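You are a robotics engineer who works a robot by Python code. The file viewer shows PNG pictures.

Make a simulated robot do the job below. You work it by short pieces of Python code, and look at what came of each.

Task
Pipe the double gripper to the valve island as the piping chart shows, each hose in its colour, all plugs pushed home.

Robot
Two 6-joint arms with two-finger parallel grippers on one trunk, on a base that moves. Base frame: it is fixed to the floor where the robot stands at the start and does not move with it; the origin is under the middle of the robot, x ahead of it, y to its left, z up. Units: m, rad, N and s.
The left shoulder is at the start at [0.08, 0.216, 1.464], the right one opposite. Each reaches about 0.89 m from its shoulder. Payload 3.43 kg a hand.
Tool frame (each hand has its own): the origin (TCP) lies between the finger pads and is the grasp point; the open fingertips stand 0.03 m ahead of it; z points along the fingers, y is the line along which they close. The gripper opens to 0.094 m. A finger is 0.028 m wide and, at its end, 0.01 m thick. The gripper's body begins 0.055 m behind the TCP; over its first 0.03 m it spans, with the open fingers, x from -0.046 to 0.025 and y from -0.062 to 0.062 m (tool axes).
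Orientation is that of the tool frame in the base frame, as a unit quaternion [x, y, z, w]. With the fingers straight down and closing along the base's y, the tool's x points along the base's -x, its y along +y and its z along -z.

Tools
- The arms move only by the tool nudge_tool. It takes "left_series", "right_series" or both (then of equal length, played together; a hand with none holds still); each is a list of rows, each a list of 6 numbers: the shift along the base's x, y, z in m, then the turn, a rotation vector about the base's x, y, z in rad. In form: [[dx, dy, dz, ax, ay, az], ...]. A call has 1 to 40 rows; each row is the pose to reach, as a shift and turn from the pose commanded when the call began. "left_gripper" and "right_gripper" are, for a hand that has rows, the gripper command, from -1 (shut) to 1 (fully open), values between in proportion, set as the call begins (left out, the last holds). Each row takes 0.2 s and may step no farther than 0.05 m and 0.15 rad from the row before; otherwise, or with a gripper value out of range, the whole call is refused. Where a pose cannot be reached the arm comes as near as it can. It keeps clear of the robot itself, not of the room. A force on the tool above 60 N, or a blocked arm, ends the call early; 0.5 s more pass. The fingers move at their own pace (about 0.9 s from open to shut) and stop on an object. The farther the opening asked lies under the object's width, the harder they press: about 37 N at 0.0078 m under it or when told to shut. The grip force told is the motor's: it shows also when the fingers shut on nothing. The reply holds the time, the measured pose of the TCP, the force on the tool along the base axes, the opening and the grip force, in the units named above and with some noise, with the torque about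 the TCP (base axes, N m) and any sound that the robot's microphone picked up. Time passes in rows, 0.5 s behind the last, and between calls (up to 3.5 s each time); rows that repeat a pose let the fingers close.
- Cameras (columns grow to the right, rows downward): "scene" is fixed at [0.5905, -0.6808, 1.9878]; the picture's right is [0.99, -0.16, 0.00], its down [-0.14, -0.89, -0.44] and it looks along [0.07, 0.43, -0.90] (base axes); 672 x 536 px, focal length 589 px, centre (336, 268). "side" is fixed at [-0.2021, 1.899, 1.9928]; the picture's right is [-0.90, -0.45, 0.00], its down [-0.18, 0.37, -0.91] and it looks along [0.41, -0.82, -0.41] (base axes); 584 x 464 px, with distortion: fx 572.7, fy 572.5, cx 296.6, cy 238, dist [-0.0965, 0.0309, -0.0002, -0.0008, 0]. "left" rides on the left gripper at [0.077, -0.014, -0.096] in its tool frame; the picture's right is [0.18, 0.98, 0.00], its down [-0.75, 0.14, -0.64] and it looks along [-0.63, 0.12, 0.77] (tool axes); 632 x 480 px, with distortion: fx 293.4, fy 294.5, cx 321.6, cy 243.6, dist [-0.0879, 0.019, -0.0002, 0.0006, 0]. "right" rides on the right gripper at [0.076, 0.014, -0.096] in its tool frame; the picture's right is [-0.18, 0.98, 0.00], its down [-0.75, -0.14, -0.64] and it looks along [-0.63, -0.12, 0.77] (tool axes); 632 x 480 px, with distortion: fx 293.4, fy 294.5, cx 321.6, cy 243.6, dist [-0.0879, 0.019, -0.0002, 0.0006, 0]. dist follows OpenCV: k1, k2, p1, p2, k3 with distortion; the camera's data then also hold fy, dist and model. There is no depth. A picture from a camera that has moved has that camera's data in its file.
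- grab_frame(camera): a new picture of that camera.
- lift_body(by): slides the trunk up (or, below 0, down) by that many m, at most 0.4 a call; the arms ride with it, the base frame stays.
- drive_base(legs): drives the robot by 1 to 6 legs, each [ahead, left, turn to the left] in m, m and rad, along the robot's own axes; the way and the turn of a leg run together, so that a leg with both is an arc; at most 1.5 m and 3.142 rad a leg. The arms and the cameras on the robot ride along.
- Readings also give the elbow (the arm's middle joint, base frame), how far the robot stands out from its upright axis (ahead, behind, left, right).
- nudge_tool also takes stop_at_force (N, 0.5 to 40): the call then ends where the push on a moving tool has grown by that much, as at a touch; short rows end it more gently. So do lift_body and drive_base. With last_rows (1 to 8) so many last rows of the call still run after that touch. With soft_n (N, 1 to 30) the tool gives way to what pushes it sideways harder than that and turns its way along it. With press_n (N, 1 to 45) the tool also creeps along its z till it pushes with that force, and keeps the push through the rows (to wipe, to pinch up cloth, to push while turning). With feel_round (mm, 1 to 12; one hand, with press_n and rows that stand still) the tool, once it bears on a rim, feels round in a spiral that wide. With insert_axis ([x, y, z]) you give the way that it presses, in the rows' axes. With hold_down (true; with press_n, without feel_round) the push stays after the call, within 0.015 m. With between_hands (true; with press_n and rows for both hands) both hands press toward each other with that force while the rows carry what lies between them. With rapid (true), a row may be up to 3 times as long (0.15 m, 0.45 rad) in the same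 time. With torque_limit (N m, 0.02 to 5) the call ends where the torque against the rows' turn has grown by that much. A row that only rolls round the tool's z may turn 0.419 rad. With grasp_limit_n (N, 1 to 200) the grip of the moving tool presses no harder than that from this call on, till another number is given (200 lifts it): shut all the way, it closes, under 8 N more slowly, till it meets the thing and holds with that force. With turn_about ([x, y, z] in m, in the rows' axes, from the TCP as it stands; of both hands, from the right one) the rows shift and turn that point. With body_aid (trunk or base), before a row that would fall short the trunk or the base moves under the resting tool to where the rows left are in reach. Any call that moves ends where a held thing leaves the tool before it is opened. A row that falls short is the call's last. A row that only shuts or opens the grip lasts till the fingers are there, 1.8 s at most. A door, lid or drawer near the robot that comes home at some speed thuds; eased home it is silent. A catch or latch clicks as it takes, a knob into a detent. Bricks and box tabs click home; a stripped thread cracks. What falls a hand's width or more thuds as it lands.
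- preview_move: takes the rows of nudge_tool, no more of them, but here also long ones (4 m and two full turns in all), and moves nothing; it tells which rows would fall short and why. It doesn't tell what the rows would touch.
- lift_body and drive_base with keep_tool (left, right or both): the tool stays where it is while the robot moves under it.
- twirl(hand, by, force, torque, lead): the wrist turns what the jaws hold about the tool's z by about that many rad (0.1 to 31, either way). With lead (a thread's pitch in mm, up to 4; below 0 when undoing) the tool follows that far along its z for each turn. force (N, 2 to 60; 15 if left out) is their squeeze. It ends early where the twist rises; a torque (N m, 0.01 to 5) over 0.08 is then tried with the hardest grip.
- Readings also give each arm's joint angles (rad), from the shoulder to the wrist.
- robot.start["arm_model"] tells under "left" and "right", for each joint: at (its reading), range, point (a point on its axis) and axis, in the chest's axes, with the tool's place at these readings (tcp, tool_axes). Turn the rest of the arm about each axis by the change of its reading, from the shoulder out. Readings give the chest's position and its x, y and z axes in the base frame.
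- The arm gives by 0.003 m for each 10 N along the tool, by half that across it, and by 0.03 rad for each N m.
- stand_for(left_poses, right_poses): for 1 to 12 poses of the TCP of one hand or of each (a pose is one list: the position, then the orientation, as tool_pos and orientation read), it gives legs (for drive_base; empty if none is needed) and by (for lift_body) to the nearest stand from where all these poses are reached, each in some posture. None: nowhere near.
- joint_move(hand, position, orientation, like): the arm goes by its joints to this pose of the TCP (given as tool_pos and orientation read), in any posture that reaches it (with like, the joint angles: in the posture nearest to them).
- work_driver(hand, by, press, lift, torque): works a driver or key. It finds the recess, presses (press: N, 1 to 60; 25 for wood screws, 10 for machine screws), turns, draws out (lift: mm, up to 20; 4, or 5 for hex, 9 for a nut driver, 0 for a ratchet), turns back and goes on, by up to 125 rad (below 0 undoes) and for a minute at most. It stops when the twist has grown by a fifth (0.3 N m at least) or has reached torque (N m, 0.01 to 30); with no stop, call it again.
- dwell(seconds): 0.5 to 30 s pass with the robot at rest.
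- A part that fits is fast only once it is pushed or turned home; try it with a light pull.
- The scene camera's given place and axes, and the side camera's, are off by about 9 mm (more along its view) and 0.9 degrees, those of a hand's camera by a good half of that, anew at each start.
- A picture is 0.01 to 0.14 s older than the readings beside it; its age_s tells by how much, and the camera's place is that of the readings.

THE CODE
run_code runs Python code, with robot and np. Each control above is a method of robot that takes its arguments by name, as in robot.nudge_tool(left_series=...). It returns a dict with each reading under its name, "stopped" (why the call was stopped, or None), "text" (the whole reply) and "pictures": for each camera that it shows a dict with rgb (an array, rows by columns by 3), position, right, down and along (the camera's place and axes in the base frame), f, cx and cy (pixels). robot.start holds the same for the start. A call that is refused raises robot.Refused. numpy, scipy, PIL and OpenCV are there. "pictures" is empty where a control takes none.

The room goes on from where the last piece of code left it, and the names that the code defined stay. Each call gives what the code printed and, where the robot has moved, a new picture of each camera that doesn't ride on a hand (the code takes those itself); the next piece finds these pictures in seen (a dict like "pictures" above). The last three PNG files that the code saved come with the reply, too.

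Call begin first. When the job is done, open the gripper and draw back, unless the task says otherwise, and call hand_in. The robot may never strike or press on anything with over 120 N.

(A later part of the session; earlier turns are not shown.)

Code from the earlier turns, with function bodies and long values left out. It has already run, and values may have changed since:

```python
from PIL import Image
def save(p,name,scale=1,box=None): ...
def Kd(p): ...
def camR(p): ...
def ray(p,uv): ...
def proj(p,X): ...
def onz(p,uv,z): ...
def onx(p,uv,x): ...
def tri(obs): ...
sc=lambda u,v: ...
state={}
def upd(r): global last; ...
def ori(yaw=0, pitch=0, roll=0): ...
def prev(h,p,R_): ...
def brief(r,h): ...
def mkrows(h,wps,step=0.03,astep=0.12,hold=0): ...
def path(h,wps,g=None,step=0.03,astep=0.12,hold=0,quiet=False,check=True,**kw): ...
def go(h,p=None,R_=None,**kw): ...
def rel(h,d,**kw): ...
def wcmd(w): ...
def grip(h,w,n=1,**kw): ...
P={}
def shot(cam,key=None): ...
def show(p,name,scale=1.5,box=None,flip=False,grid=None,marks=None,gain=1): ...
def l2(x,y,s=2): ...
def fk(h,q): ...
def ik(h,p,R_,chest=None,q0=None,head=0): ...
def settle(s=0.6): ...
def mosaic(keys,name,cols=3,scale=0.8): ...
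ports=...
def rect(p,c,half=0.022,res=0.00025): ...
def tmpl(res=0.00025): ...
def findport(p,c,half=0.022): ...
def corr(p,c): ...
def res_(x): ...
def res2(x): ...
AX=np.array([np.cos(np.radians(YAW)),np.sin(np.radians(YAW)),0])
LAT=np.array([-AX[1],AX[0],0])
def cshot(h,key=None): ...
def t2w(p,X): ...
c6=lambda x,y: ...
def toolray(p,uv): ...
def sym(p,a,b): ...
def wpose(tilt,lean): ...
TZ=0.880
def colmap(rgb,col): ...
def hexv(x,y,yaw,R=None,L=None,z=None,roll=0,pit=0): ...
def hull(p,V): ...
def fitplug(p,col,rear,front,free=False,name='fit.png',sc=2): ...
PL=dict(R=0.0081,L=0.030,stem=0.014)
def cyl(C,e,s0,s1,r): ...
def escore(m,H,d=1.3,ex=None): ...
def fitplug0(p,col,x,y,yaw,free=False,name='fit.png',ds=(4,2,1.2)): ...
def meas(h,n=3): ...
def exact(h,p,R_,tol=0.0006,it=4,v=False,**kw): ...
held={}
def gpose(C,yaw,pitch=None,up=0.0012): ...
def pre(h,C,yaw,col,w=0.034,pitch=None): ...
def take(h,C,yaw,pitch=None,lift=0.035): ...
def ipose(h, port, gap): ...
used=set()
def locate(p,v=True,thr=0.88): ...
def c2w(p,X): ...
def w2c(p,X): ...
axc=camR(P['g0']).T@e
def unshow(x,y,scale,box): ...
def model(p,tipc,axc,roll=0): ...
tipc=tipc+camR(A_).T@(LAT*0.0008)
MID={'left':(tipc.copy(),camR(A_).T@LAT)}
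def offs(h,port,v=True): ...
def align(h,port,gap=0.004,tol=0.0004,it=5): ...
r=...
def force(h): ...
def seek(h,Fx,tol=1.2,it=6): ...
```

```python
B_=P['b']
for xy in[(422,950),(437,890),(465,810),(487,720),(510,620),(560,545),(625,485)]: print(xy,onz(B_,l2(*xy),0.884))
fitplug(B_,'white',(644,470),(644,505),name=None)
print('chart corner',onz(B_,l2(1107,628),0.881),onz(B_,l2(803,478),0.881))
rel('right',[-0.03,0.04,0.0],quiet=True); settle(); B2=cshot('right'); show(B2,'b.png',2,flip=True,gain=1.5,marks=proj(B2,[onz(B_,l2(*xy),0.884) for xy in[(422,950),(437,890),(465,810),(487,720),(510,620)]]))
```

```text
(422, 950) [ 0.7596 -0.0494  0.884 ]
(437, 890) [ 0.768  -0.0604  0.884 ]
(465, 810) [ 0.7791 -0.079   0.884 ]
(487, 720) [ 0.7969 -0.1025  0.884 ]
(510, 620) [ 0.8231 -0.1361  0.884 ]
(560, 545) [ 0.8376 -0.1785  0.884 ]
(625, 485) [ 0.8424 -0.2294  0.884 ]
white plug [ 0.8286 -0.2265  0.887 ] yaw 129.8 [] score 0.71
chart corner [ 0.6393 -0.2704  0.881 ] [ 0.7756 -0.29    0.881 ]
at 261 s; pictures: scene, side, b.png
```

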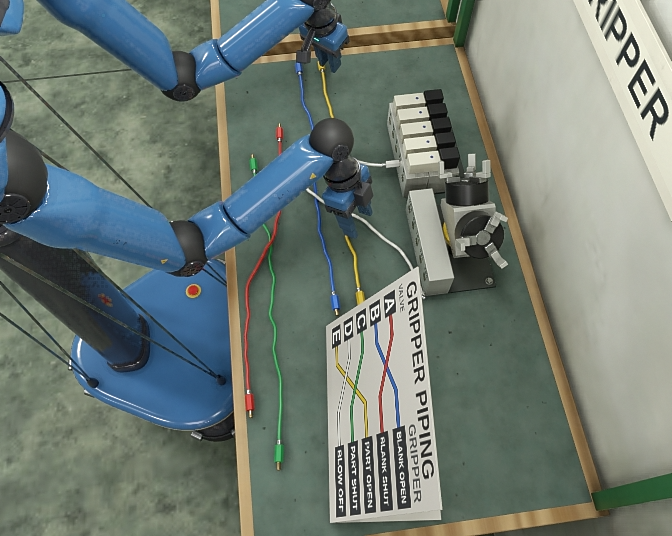

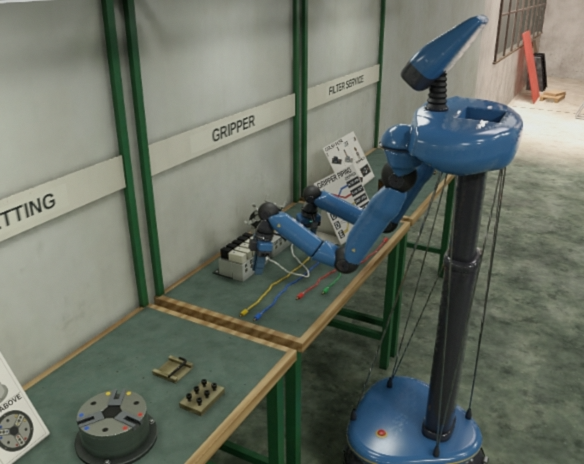

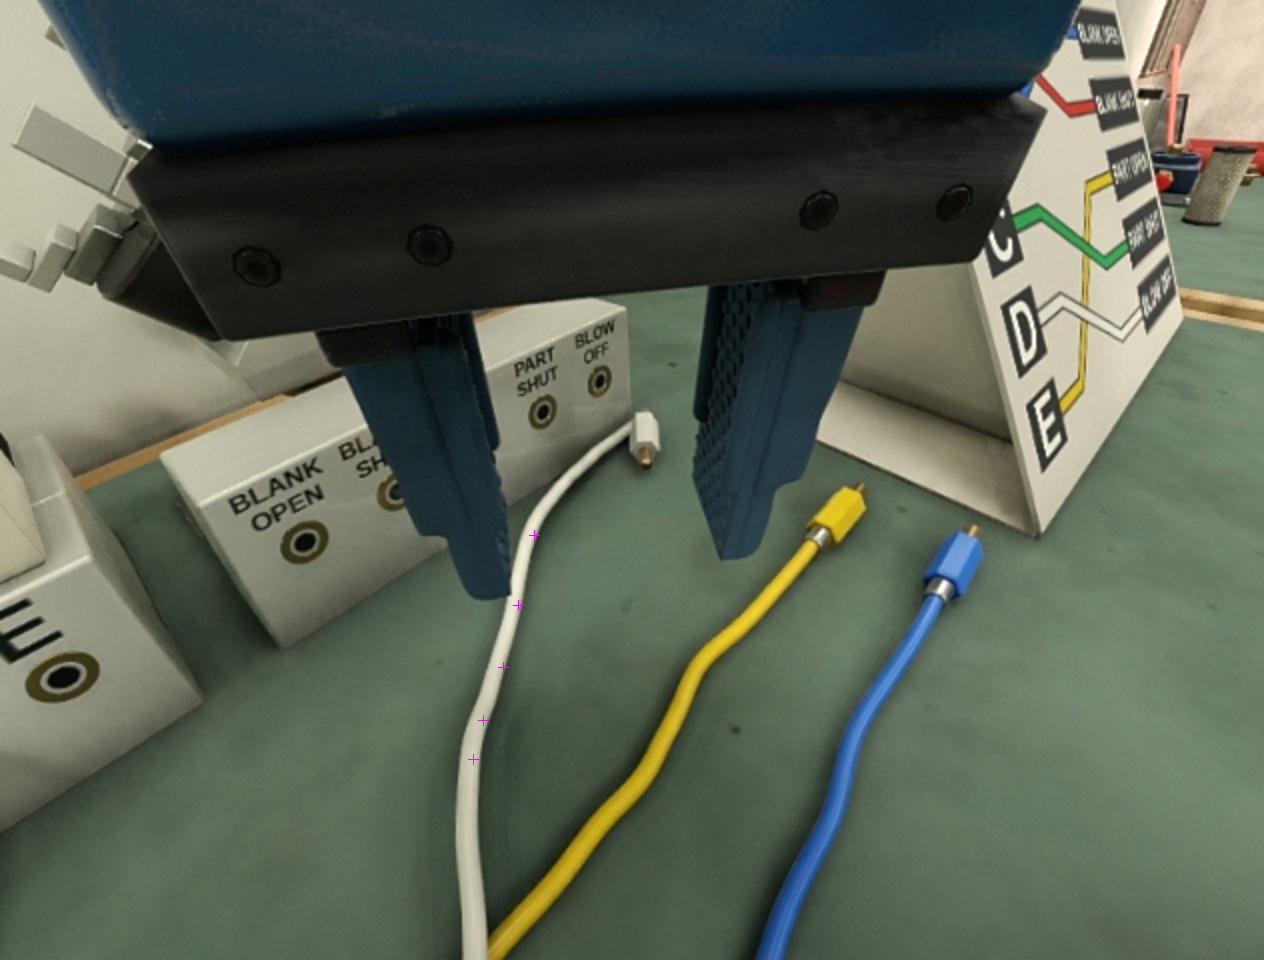

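```python
R_=ori(-53,7); p=np.array([0.7855,-0.087,TZ+0.003])-R_.apply([0,0,0.03])
go('right',p+[0,0,0.03],R_,g=wcmd(0.03),quiet=True); go('right',p,R_,step=0.004,stop_at_force=3)
cshot('right','a'); grip('right',0,n=5,grasp_limit_n=8)
path('right',[(p+[-0.01,0.005,0.015],R_),([0.70,-0.055,p[2]+0.018],ori(-45,7)),([0.615,-0.06,p[2]+0.016],ori(-25,7))],step=0.008); settle()
show(P['a'],'a.png',1.2,flip=True,gain=1.5); show(cshot('right'),'b.png',2,flip=True,gain=1.5)
```

```text
right pos [ 0.7847 -0.0811  0.9139] ypr [-52.8   7.    0.1] F [0.1, 0.8, -1.1] w 0.0298 gf 0.2 stop: None
    ["right joints allow a turn about the tool's z of: [1.745, -4.189]"]
right pos [ 0.7855 -0.0822  0.9136] ypr [-52.7   6.8   0. ] F [0.5, -0.1, -0.3] w 0.0056 gf 9.1 stop: None
    ["right joints allow a turn about the tool's z of: [1.745, -4.189]"]
right pos [ 0.6139 -0.0592  0.9311] ypr [-25.    7.2  -0.2] F [0.1, -0.2, 1.2] w 0.0056 gf 9.5 stop: None
    ["right joints allow a turn about the tool's z of: [2.094, -3.84]"]
at 273 s; pictures: scene, side, a.png, b.png
```

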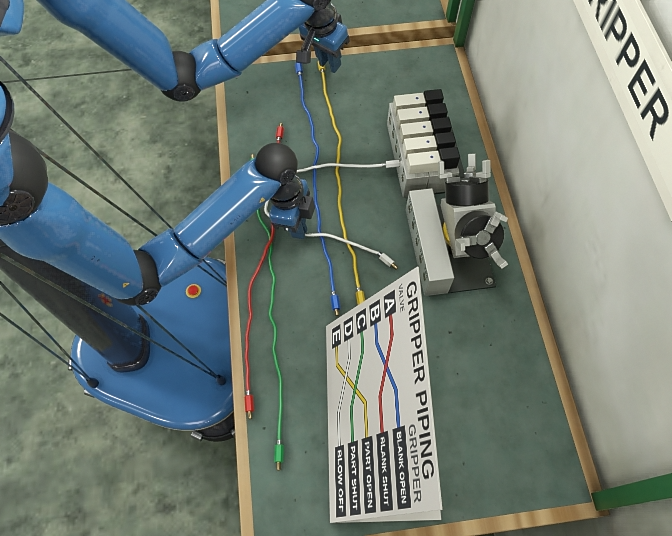

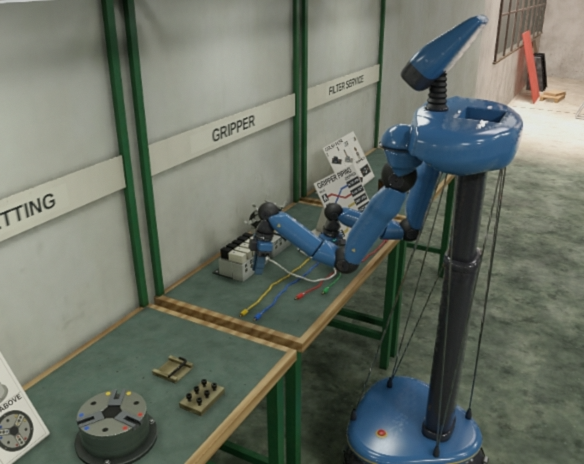

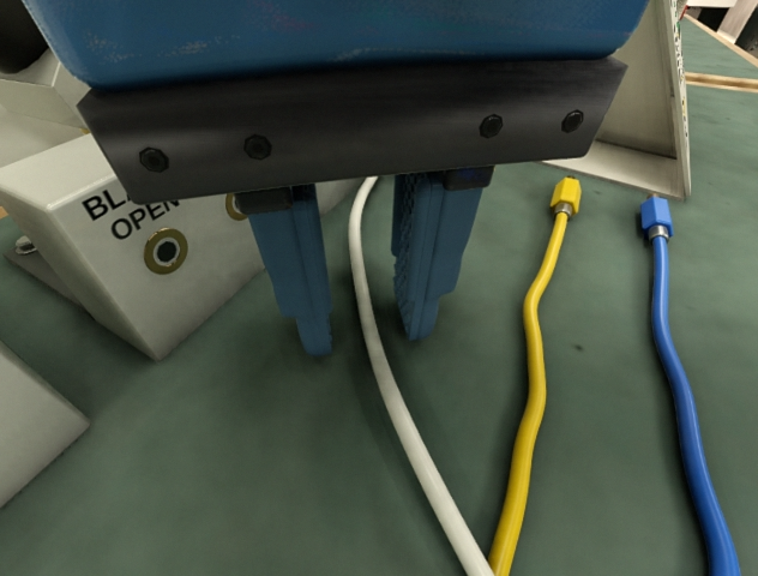

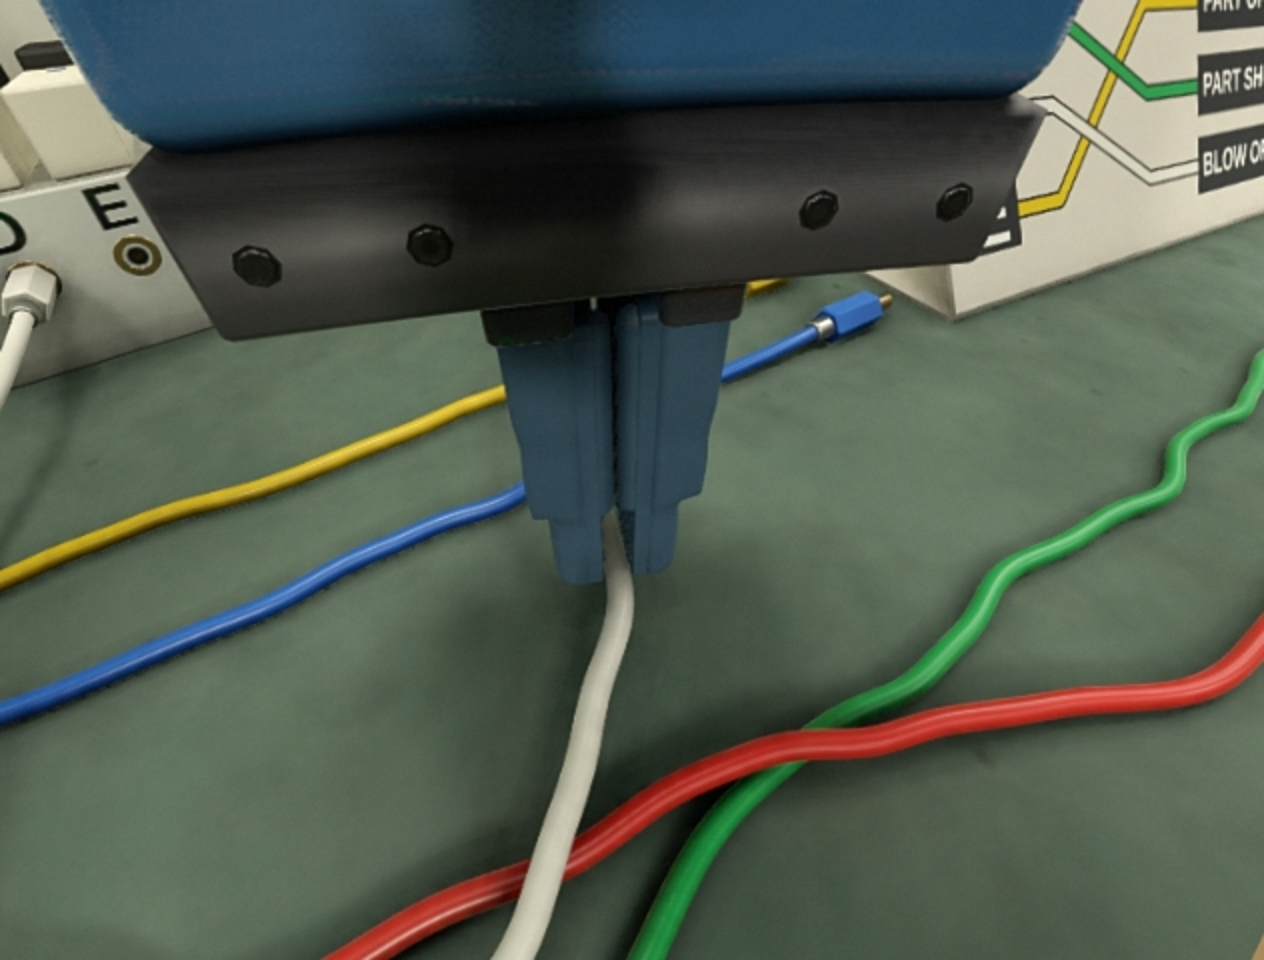

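```python
rel('right',[0,-0.008,-0.012],step=0.004,stop_at_force=3,quiet=True); grip('right',0.03,n=4,grasp_limit_n=200)
rel('right',[0,0,0.05],quiet=True)
go('right',[0.76,-0.15,0.975],ori(-45,12),g=wcmd(0.05),quiet=True); settle(); cshot('right','b'); show(P['b'],'b.png',2,flip=True,gain=1.5)
```

```text
right pos [ 0.6138 -0.0656  0.9171] ypr [-25.    7.2  -0.2] F [-1.2, 0.1, 0.6] w 0.0297 gf 0.1 stop: None
    ["right joints allow a turn about the tool's z of: [2.094, -3.84]"]
at 279 s; pictures: scene, side, b.png
```

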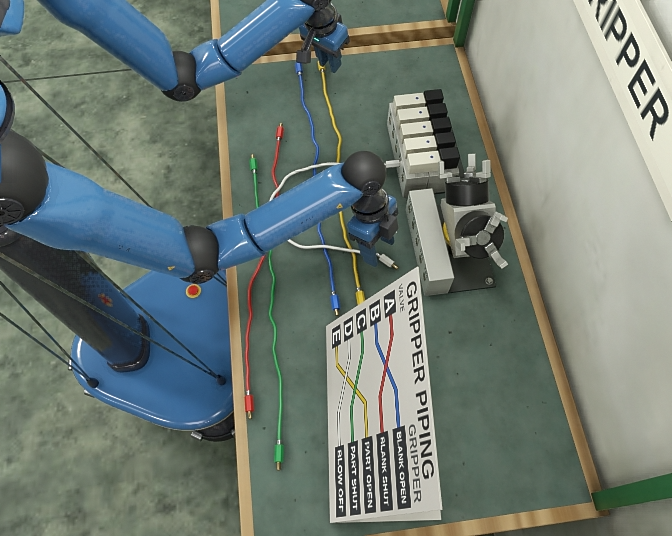

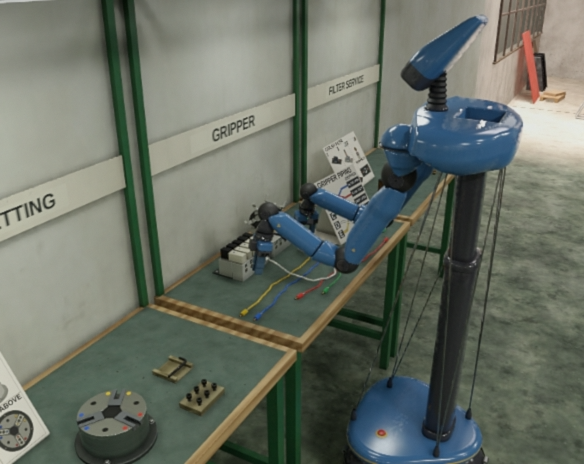

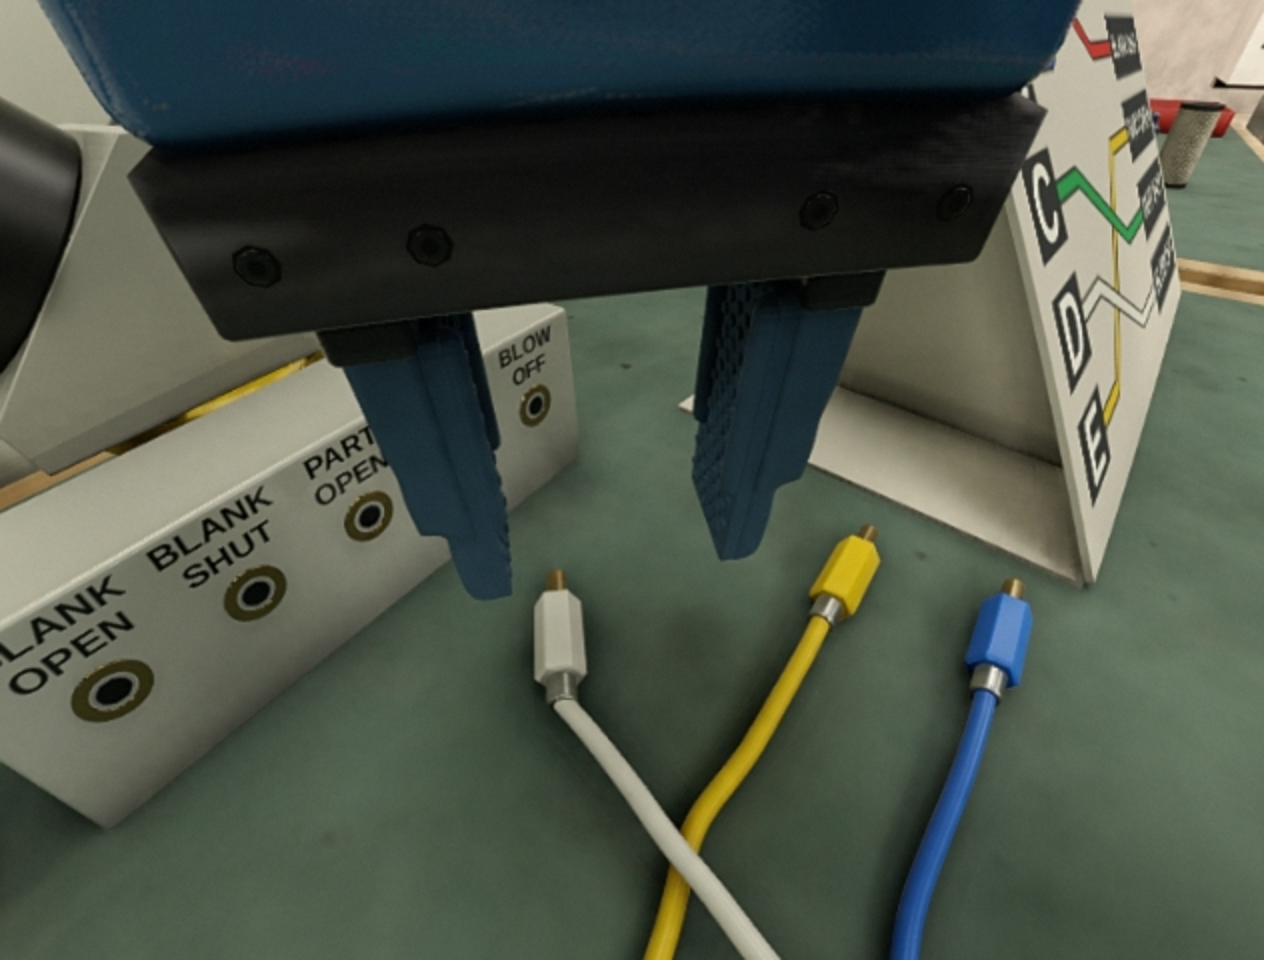

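```python
def take(h,C,yaw,col,pitch=None,lift=0.035):
    p,R_,e=gpose(C,yaw,pitch)
    settle(0.6); go(h,p+[0,0,0.010],R_,quiet=True,check=False,stop_at_force=3.5); settle(0.6)
    r=rel(h,p-state[h][0],step=0.002,stop_at_force=3.5,quiet=True)
    if r['stopped']: rel(h,[0,0,0.001],quiet=True)
    settle(0.8); q=cshot(h,'gopen'+h); print('at grasp err',(state[h][0]-p)*1000,'F',last[h+'_wrist_force'])
    C2,y2=fitplug0(q,col,C[0],C[1],yaw,name=None,ds=(3,1.5,1.2))
    if np.linalg.norm(C2-C)>0.003 or abs(y2-yaw)>5: print('FIT DIFFERS, using the earlier one'); C2,y2=C,yaw
    e=np.array([np.cos(np.radians(y2)),np.sin(np.radians(y2)),0]); 
    cen=w2c(q,C2); axc=camR(q).T@e
    if h in MID:
        m0,n=MID[h]; print('centring shift mm %.1f, turn deg %.1f'%(((m0-cen)@n)*1000,np.degrees(axc@n)))
        cen=cen+n*((m0-cen)@n); axc=axc-n*(axc@n); axc/=np.linalg.norm(axc)
    tipc=cen+axc*(PL['L']/2+PL['stem'])
    p0,R0=state[h]; t=R0.inv().apply(c2w(q,tipc)-p0); ax=R0.inv().apply(camR(q)@axc); t[1]=0; ax[1]=0
    held[h]=dict(tip=t,ax=ax/np.linalg.norm(ax),tipc=tipc,axc=axc); print('tip in tool',t)
    r=grip(h,0,n=5,grasp_limit_n=200); cshot(h,'g0'+h)
    if lift: rel(h,[0,0,lift],step=0.012); settle(0.5)
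    cshot(h,'g1'+h); ims=[]
    for k in('gopen','g1'): ims.append(heldpic(h,P[k+h]))
    Image.fromarray(np.hstack(ims)).save('take_%s.png'%h)
def heldpic(h,q,scale=5):
    show(q,'/tmp/t.png',scale,(260,140,380,290),flip=True,gain=1.6 if h=='left' else 2,marks=proj(q,model(q,held[h]['tipc'],held[h]['axc'])))
    return np.array(Image.open('/tmp/t.png'))
C,y_=fitplug(P['b'],'white',(561,670),(558,603),name=None)
C,y_=pre('right',C,y_,'white',w=0.032)
take('right',C,y_,'white')
```

```text
white plug [ 0.7873 -0.1509  0.887 ] yaw -48.5 [] score 1.10
white plug [ 0.7859 -0.1494  0.887 ] yaw -48.5 [] score 1.28
at grasp err [ 2.017   0.1405 -0.9826] F [0.7, 0.4, 0.1]
white plug [ 0.7867 -0.1498  0.887 ] yaw -48.5 [] score 1.61
tip in tool [-0.0338  0.      0.0292]
right pos [ 0.7813 -0.1426  0.9117] ypr [-48.4   7.2   0.1] F [-0.2, 0.3, 1.0] w 0.0149 gf 36.8 stop: None
    ["right joints allow a turn about the tool's z of: [1.92, -4.014]"]
right pos [ 0.7812 -0.1433  0.9469] ypr [-48.4   7.2   0.1] F [-0.1, 0.3, 0.4] w 0.0149 gf 36.7 stop: None
    ["right joints allow a turn about the tool's z of: [1.92, -4.014]"]
at 288 s; pictures: scene, side, pre.png, t.png, take_right.png
```

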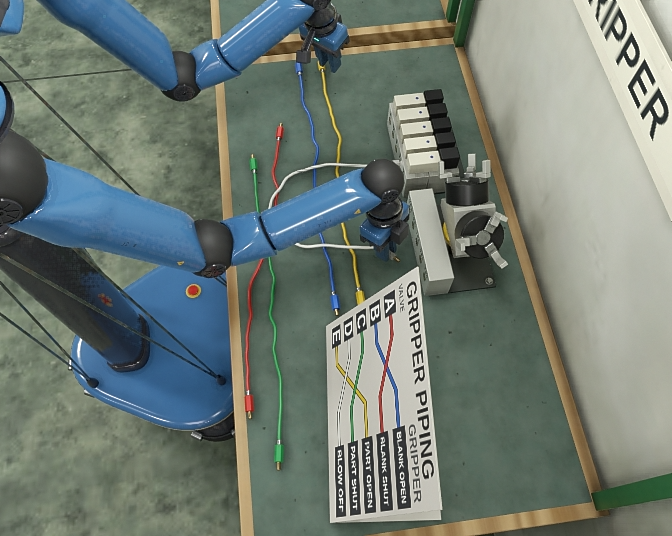

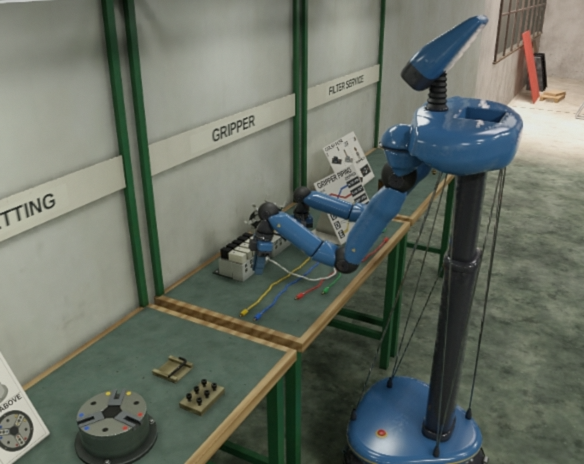

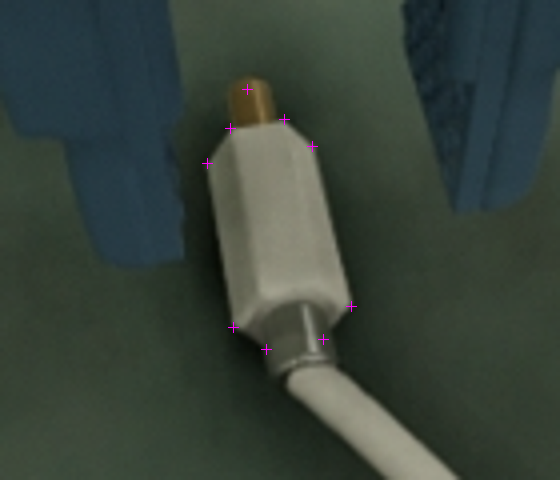

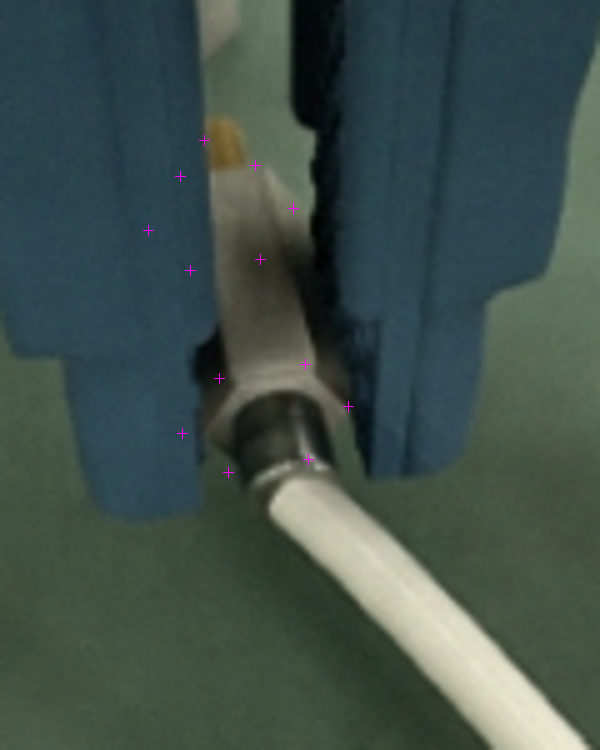

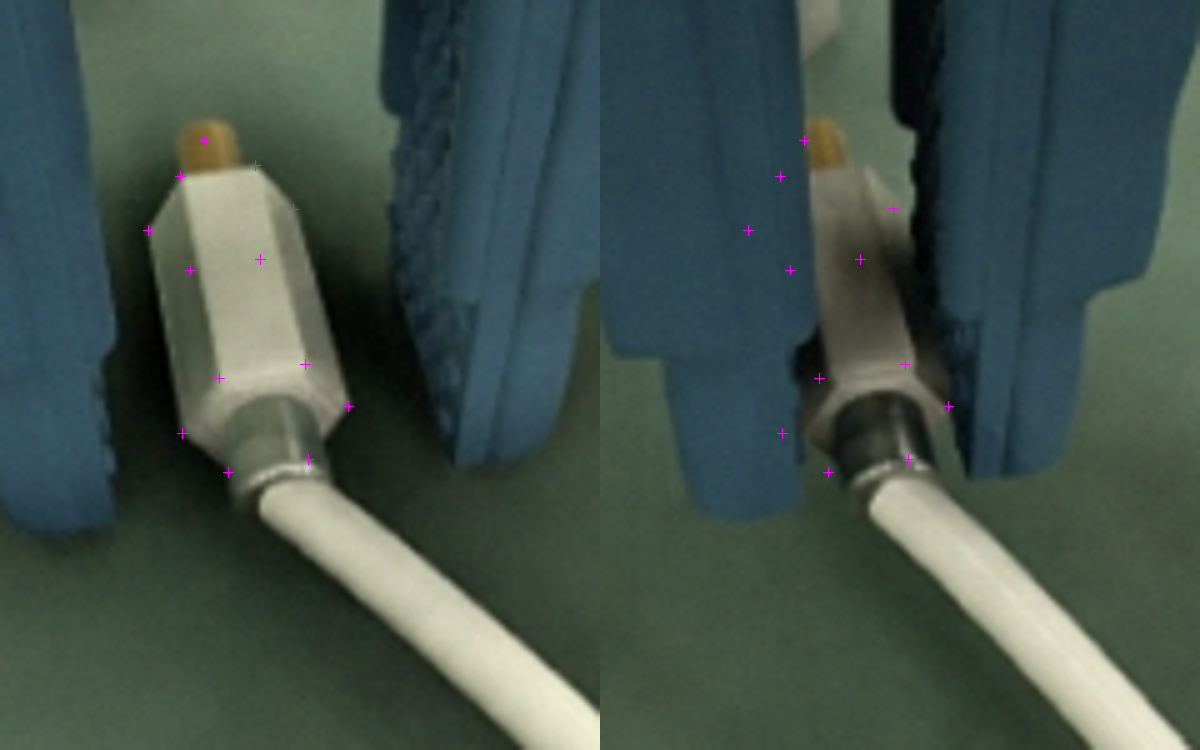

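```python
q=P['gopenright']; a=camR(q)@held['right']['axc']; n=camR(q).T@np.array([-a[1],a[0],0])
held['right']['tipc']=held['right']['tipc']-0.00085*n; MID['right']=(held['right']['tipc'].copy(),n)
def align(h,port,gap=0.004,tol=0.00045,it=6):
    for i in range(it):
        o=offs(h,port,i==0)
        if max(abs(o[1]),abs(o[2]))<tol and abs(o[0]+gap)<0.002: return o
        k=lambda v:v-np.sign(v)*min(abs(v)*0.5,0.0004)
        rel(h,-k(o[0]+gap)*AX-k(o[1])*LAT-[0,0,k(o[2])],step=0.004,stop_at_force=4,quiet=True)
    return offs(h,port,False)
p,R_=ipose('right','BL',0.012); print(p)
go('right',[0.775,-0.18,0.955],R_,step=0.01)
go('right',p,R_,step=0.005,stop_at_force=5)
o=offs('right','BL'); print(last['right_elbow'])
show(P['loc'],'a.png',2,flip=True,gain=1.6,marks=proj(P['loc'],[ports['BL']])); Image.fromarray(heldpic('right',P['loc'])).save('b.png')
```

```text
[ 0.7979 -0.2115  0.946 ]
right pos [ 0.7749 -0.1788  0.9553] ypr [-2.1  7.1  0.2] F [0.4, 0.7, -0.8] w 0.0149 gf 36.8 stop: None
    ["right joints allow a turn about the tool's z of: [2.793, -2.967]"]
right pos [ 0.797  -0.2105  0.9457] ypr [-2.2  7.3 -0.2] F [0.0, 0.1, -0.2] w 0.0149 gf 37.2 stop: None
    ["right joints allow a turn about the tool's z of: [2.967, -2.967]"]
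located by ['BS', 'PO', 'PS'] shift mm [ 1.8199  1.0919 -0.57  ] rot [-0.0008 -0.0006 -0.0004] res px 0.06541324965496642
  tip: along -11.8 lat -0.8 z -2.4 mm axis yaw -0.3 pitch 0.2 F [0.1, -0.8, -0.7]
[0.4516, -0.2145, 1.1062]
at 293 s; pictures: scene, side, a.png, t.png, b.png
```

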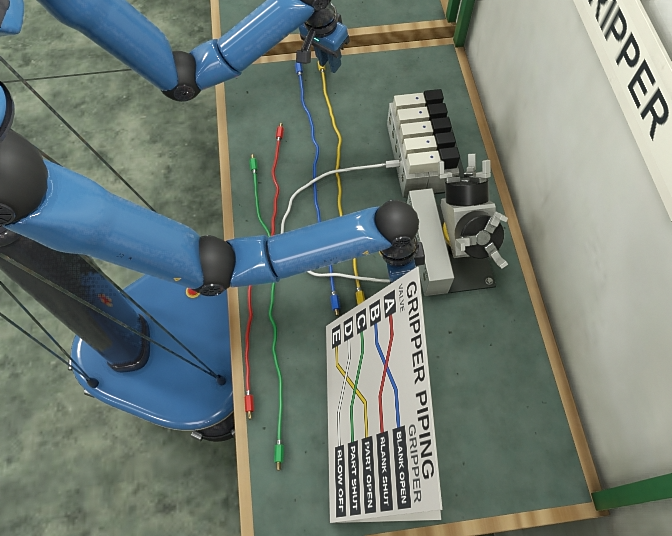

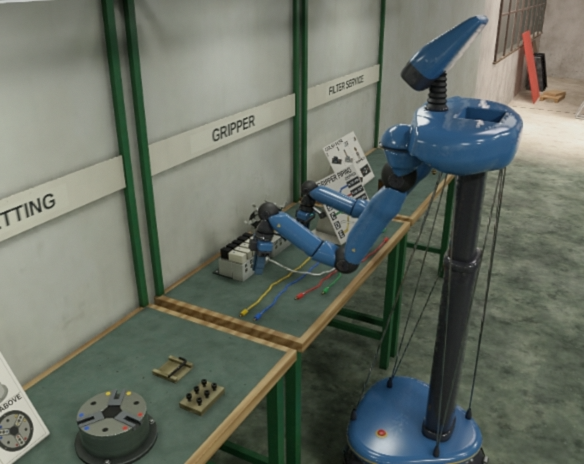

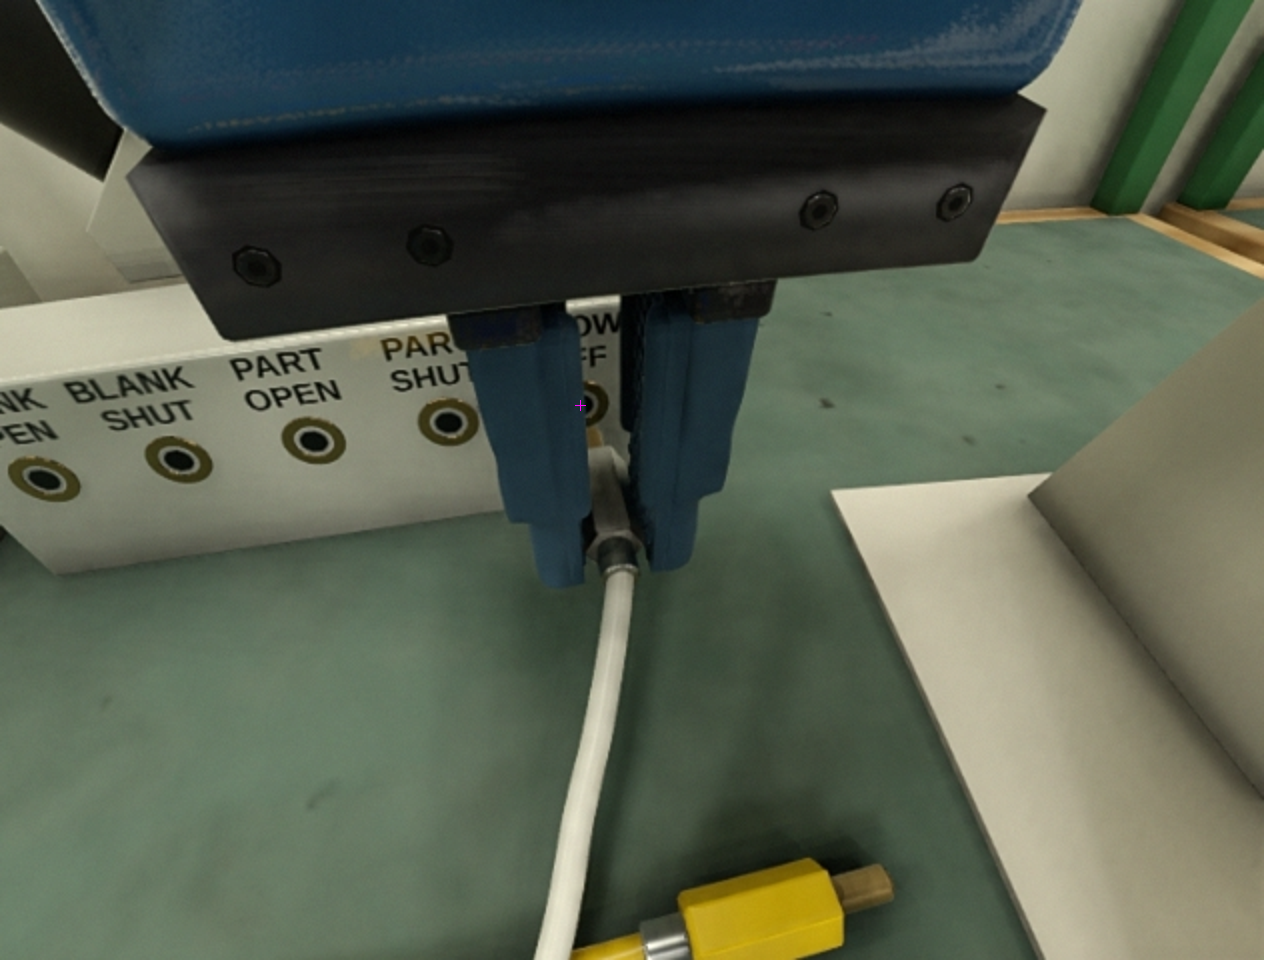

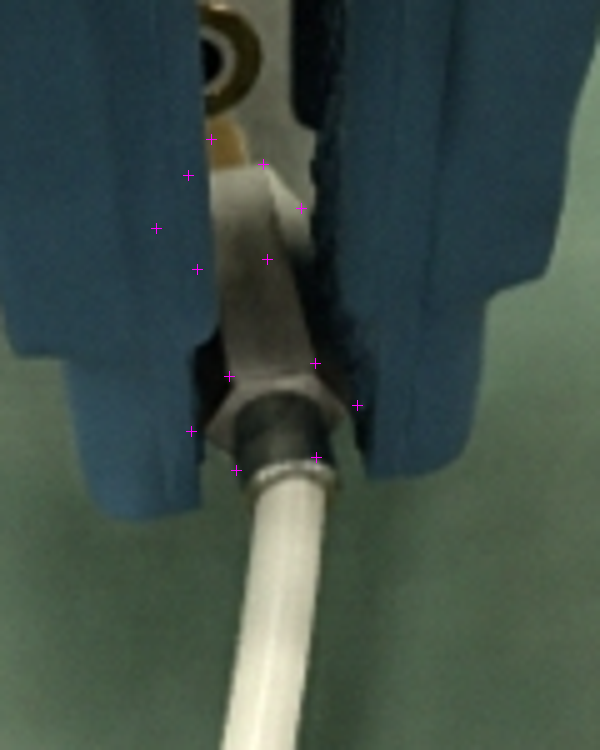

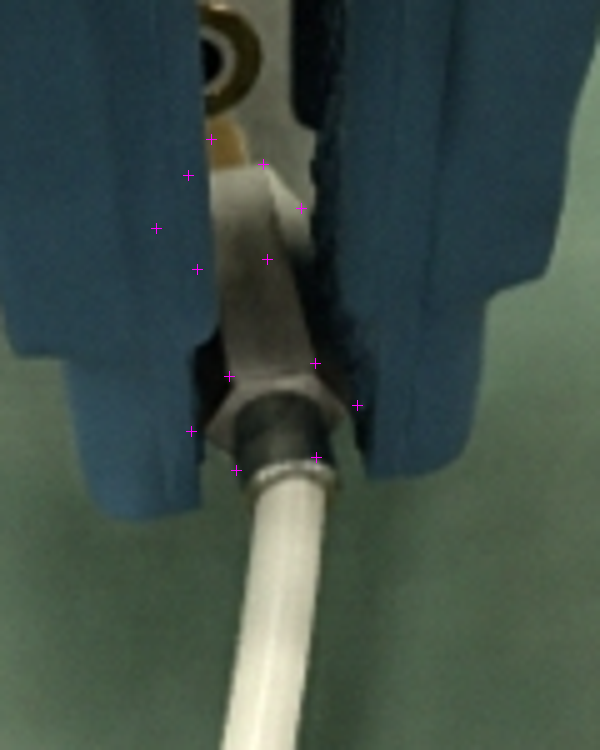

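```python
def enter(h,port):
    o=align(h,port)
    r=rel(h,AX*(0.005-o[0]),step=0.001,stop_at_force=7,quiet=True); o=offs(h,port,False)
    return o
def home(h,port):
    snap=False
    for i in range(8):
        r=rel(h,AX*0.003,step=0.001,stop_at_force=10,quiet=True); sn='snap' in r['text']; snap|=sn
        if 'heard' in r['text']: print('  ',[l for l in r['text'].split('\n') if 'heard' in l])
        o=offs(h,port,False); F=np.array(last[h+'_wrist_force'])
        if 'snap' in last['text']: snap=True
        if snap and (-F@AX>9): break
        if np.linalg.norm(F)>20: break
    print('snap',snap); return snap
def test_release(h,port):
    seek(h,3.5); o=offs(h,port,False); pic0=heldpic(h,P['loc'])
    if o[0]<0.011: print('NOT HOME'); return False
    seek(h,0.3,0.9); grip(h,0.022,n=3); settle(0.5); q=cshot(h)
    Image.fromarray(np.hstack([pic0,heldpic(h,q)])).save('home_%s.png'%h)
    rel(h,[-0.004,0,0.035],step=0.007,stop_at_force=5,quiet=True); used.add(port); return True
o=enter('right','BL')
if o[0]>0.002 and home('right','BL'): test_release('right','BL')
```

```text
located by ['BS', 'PO', 'PS'] shift mm [ 1.7774  1.0993 -0.5971] rot [-0.0007 -0.0005 -0.0004] res px 0.06065083337489341
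  tip: along -11.9 lat -0.7 z -2.4 mm axis yaw -0.3 pitch 0.2 F [-0.1, -0.2, 0.2]
  tip: along -4.9 lat -0.3 z -0.7 mm axis yaw -0.3 pitch 0.2 F [0.7, 0.2, -0.2]
  tip: along -3.5 lat -0.3 z -0.4 mm axis yaw -0.3 pitch 0.1 F [0.5, 0.5, -0.6]
  tip: along 3.3 lat 0.1 z -1.1 mm axis yaw -0.3 pitch -0.2 F [-2.9, -0.3, -2.2]
  tip: along 6.2 lat -0.0 z -1.6 mm axis yaw -0.3 pitch -0.3 F [-3.7, 1.1, -2.7]
  tip: along 9.0 lat 0.0 z -1.8 mm axis yaw -0.2 pitch -0.4 F [-3.9, 1.0, -5.4]
  tip: along 10.1 lat 0.0 z -1.8 mm axis yaw -0.2 pitch -0.5 F [-5.9, 1.3, -2.9]
  tip: along 11.0 lat -0.0 z -1.7 mm axis yaw -0.2 pitch -0.7 F [-11.0, 0.2, -2.2]
   ['heard: snap']
  tip: along 15.5 lat -0.0 z -1.8 mm axis yaw -0.2 pitch -0.6 F [-10.3, 1.5, -2.4]
snap True
  F [ 3.7  1.5 -6.9]
  tip: along 15.6 lat 0.0 z -1.7 mm axis yaw -0.3 pitch -0.1 F [2.4, -0.1, -6.5]
  F [ 0.8  1.8 -5.4]
right pos [ 0.8243 -0.2115  0.9462] ypr [-1.9  7.3 -0.1] F [0.0, 0.1, 0.6] w 0.0218 gf 0.1 stop: None
    ["right joints allow a turn about the tool's z of: [2.967, -2.967]"]
at 322 s; pictures: scene, side, t.png, home_right.png
```

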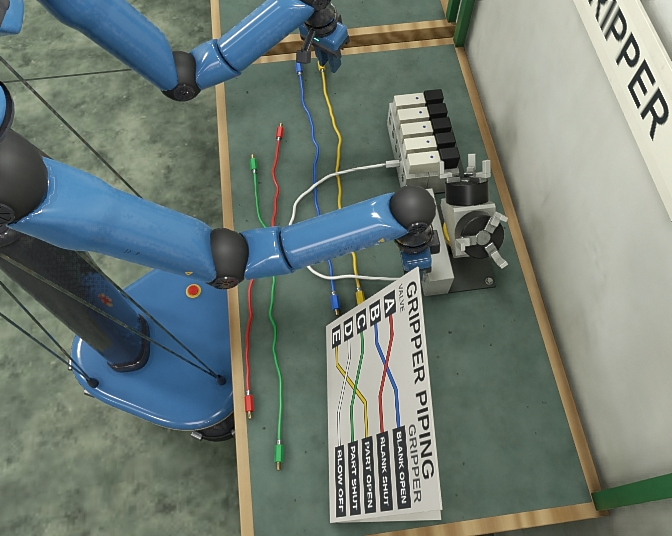

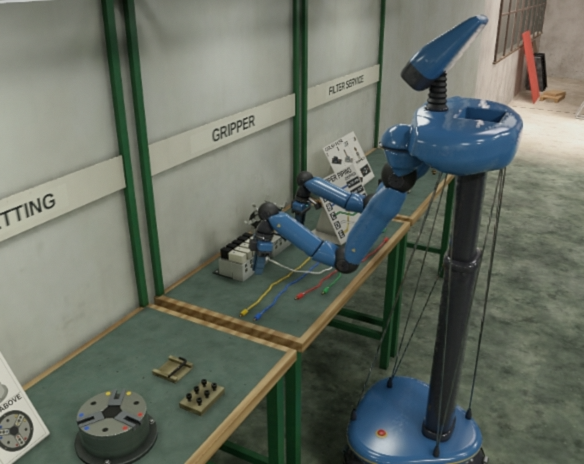

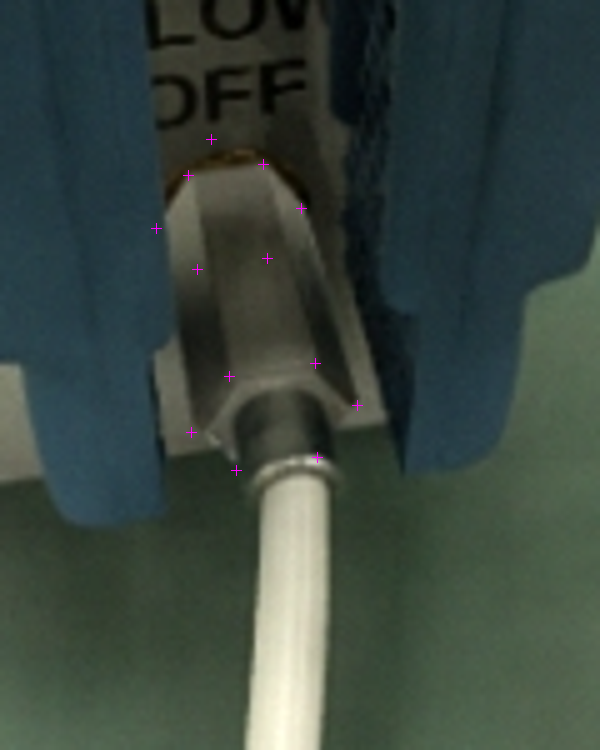

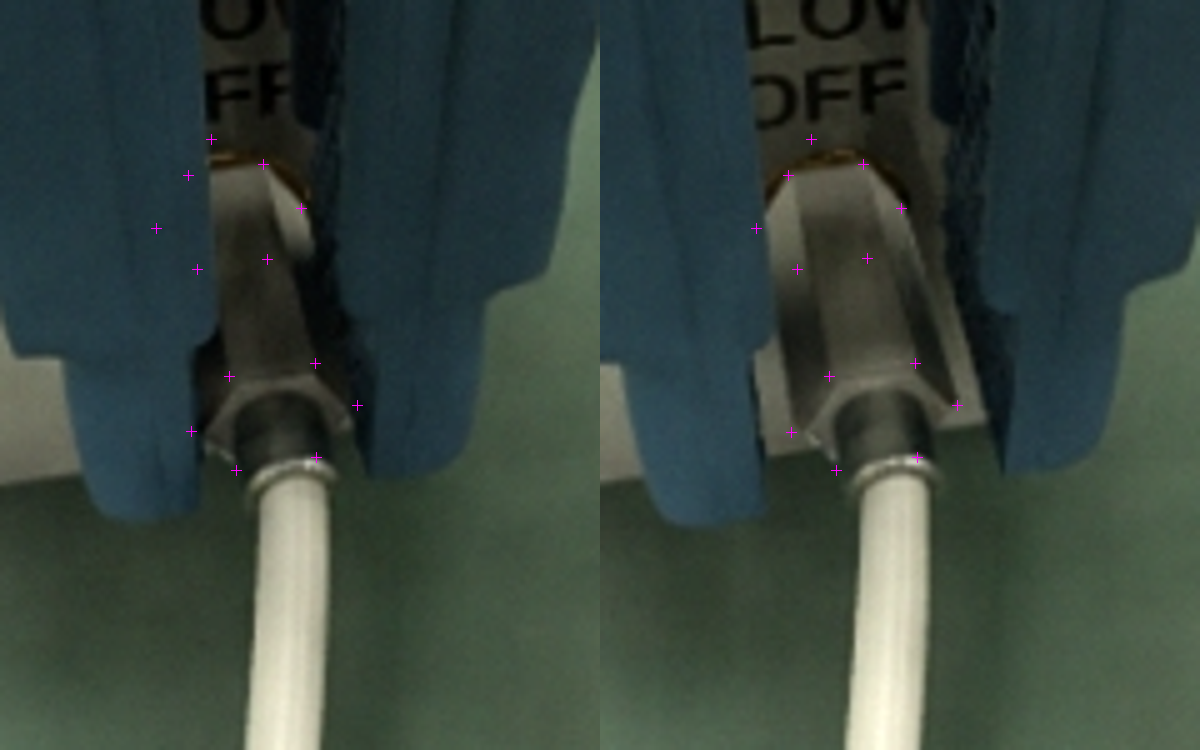

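```python
path('right',[([0.80,-0.19,1.0],ori(0,10)),([0.75,-0.08,1.07],ori(-20,20))],g=wcmd(0.04),quiet=True)
go('left',[0.73,0.36,1.04],ori(88,20),g=wcmd(0.05),quiet=True)
r=upd(robot.lift_body(by=-0.06)); print(r['chest position'])
go('left',[0.735,0.385,0.965],ori(88,10),quiet=True); settle(); cshot('left','a'); cshot('right','b')
show(P['a'],'a.png',1.5,flip=True); show(P['b'],'b.png',1.5,flip=True,gain=1.5)
C,y_=fitplug0(P['a'],'yellow',0.735,0.412,88,ds=(10,6,3,1.5))
```

```text
Traceback (most recent call last):
  File "code52", line 3, in <module>
    go('left',[0.73,0.36,1.04],ori(88,20),g=wcmd(0.05),quiet=True)
    ~~^^^^^^^^^^^^^^^^^^^^^^^^^^^^^^^^^^^^^^^^^^^^^^^^^^^^^^^^^^^^
  File "code4", line 33, in go
    def go(h,p=None,R_=None,**kw): return path(h,[(p,R_)],**kw)
                                          ~~~~^^^^^^^^^^^^^^^^^
  File "code4", line 27, in path
    if 'every row is in reach' not in t: raise RuntimeError(t)
                                         ^^^^^^^^^^^^^^^^^^^^^
RuntimeError: left hand would fall short: row 7 (row 7: joint 5 at its end (1 is at the shoulder); short by 0.004 m and 0.052 rad; the last pose is in reach with the trunk moved by 0.05 m; with body_aid the robot looks for a place from which the rows are in reach)
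at 324 s; pictures: scene, side
```

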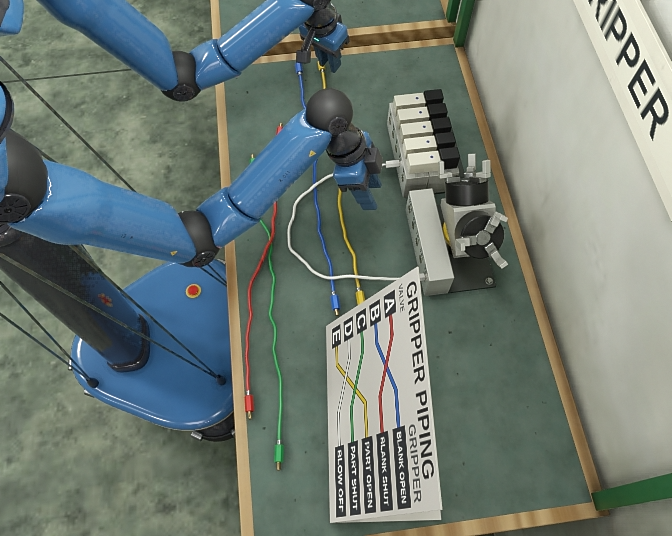

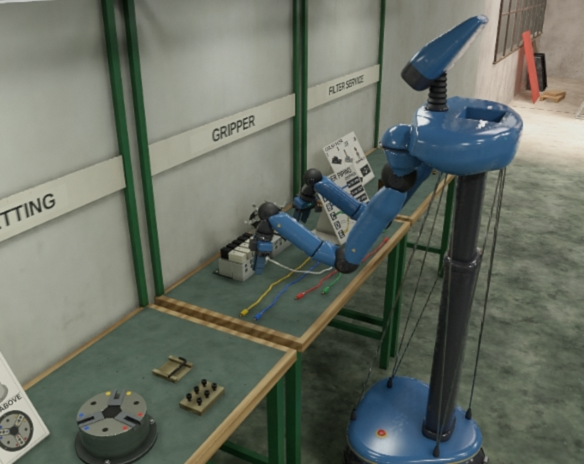

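```python
go('left',[0.735,0.385,0.965],ori(88,10),g=wcmd(0.05),quiet=True); settle(); cshot('left','a'); cshot('right','b')
show(P['b'],'b.png',1.5,flip=True,gain=1.5)
C,y_=fitplug0(P['a'],'yellow',0.735,0.412,88,ds=(10,6,3,1.5))
C,y_=pre('left',C,y_,'yellow')
for y in(0.10,0.13,0.16): print(y,prev('right',*gpose([0.72,y,0.887],-90)[:2]))
```

```text
yellow plug [0.736  0.4146 0.887 ] yaw 88.3 [] score 0.74
yellow plug [0.7374 0.4133 0.887 ] yaw 88.5 [] score 0.75
0.1 every row is in reach
0.13 every row is in reach
0.16 every row is in reach
at 328 s; pictures: scene, side, b.png, fit.png, pre.png
```

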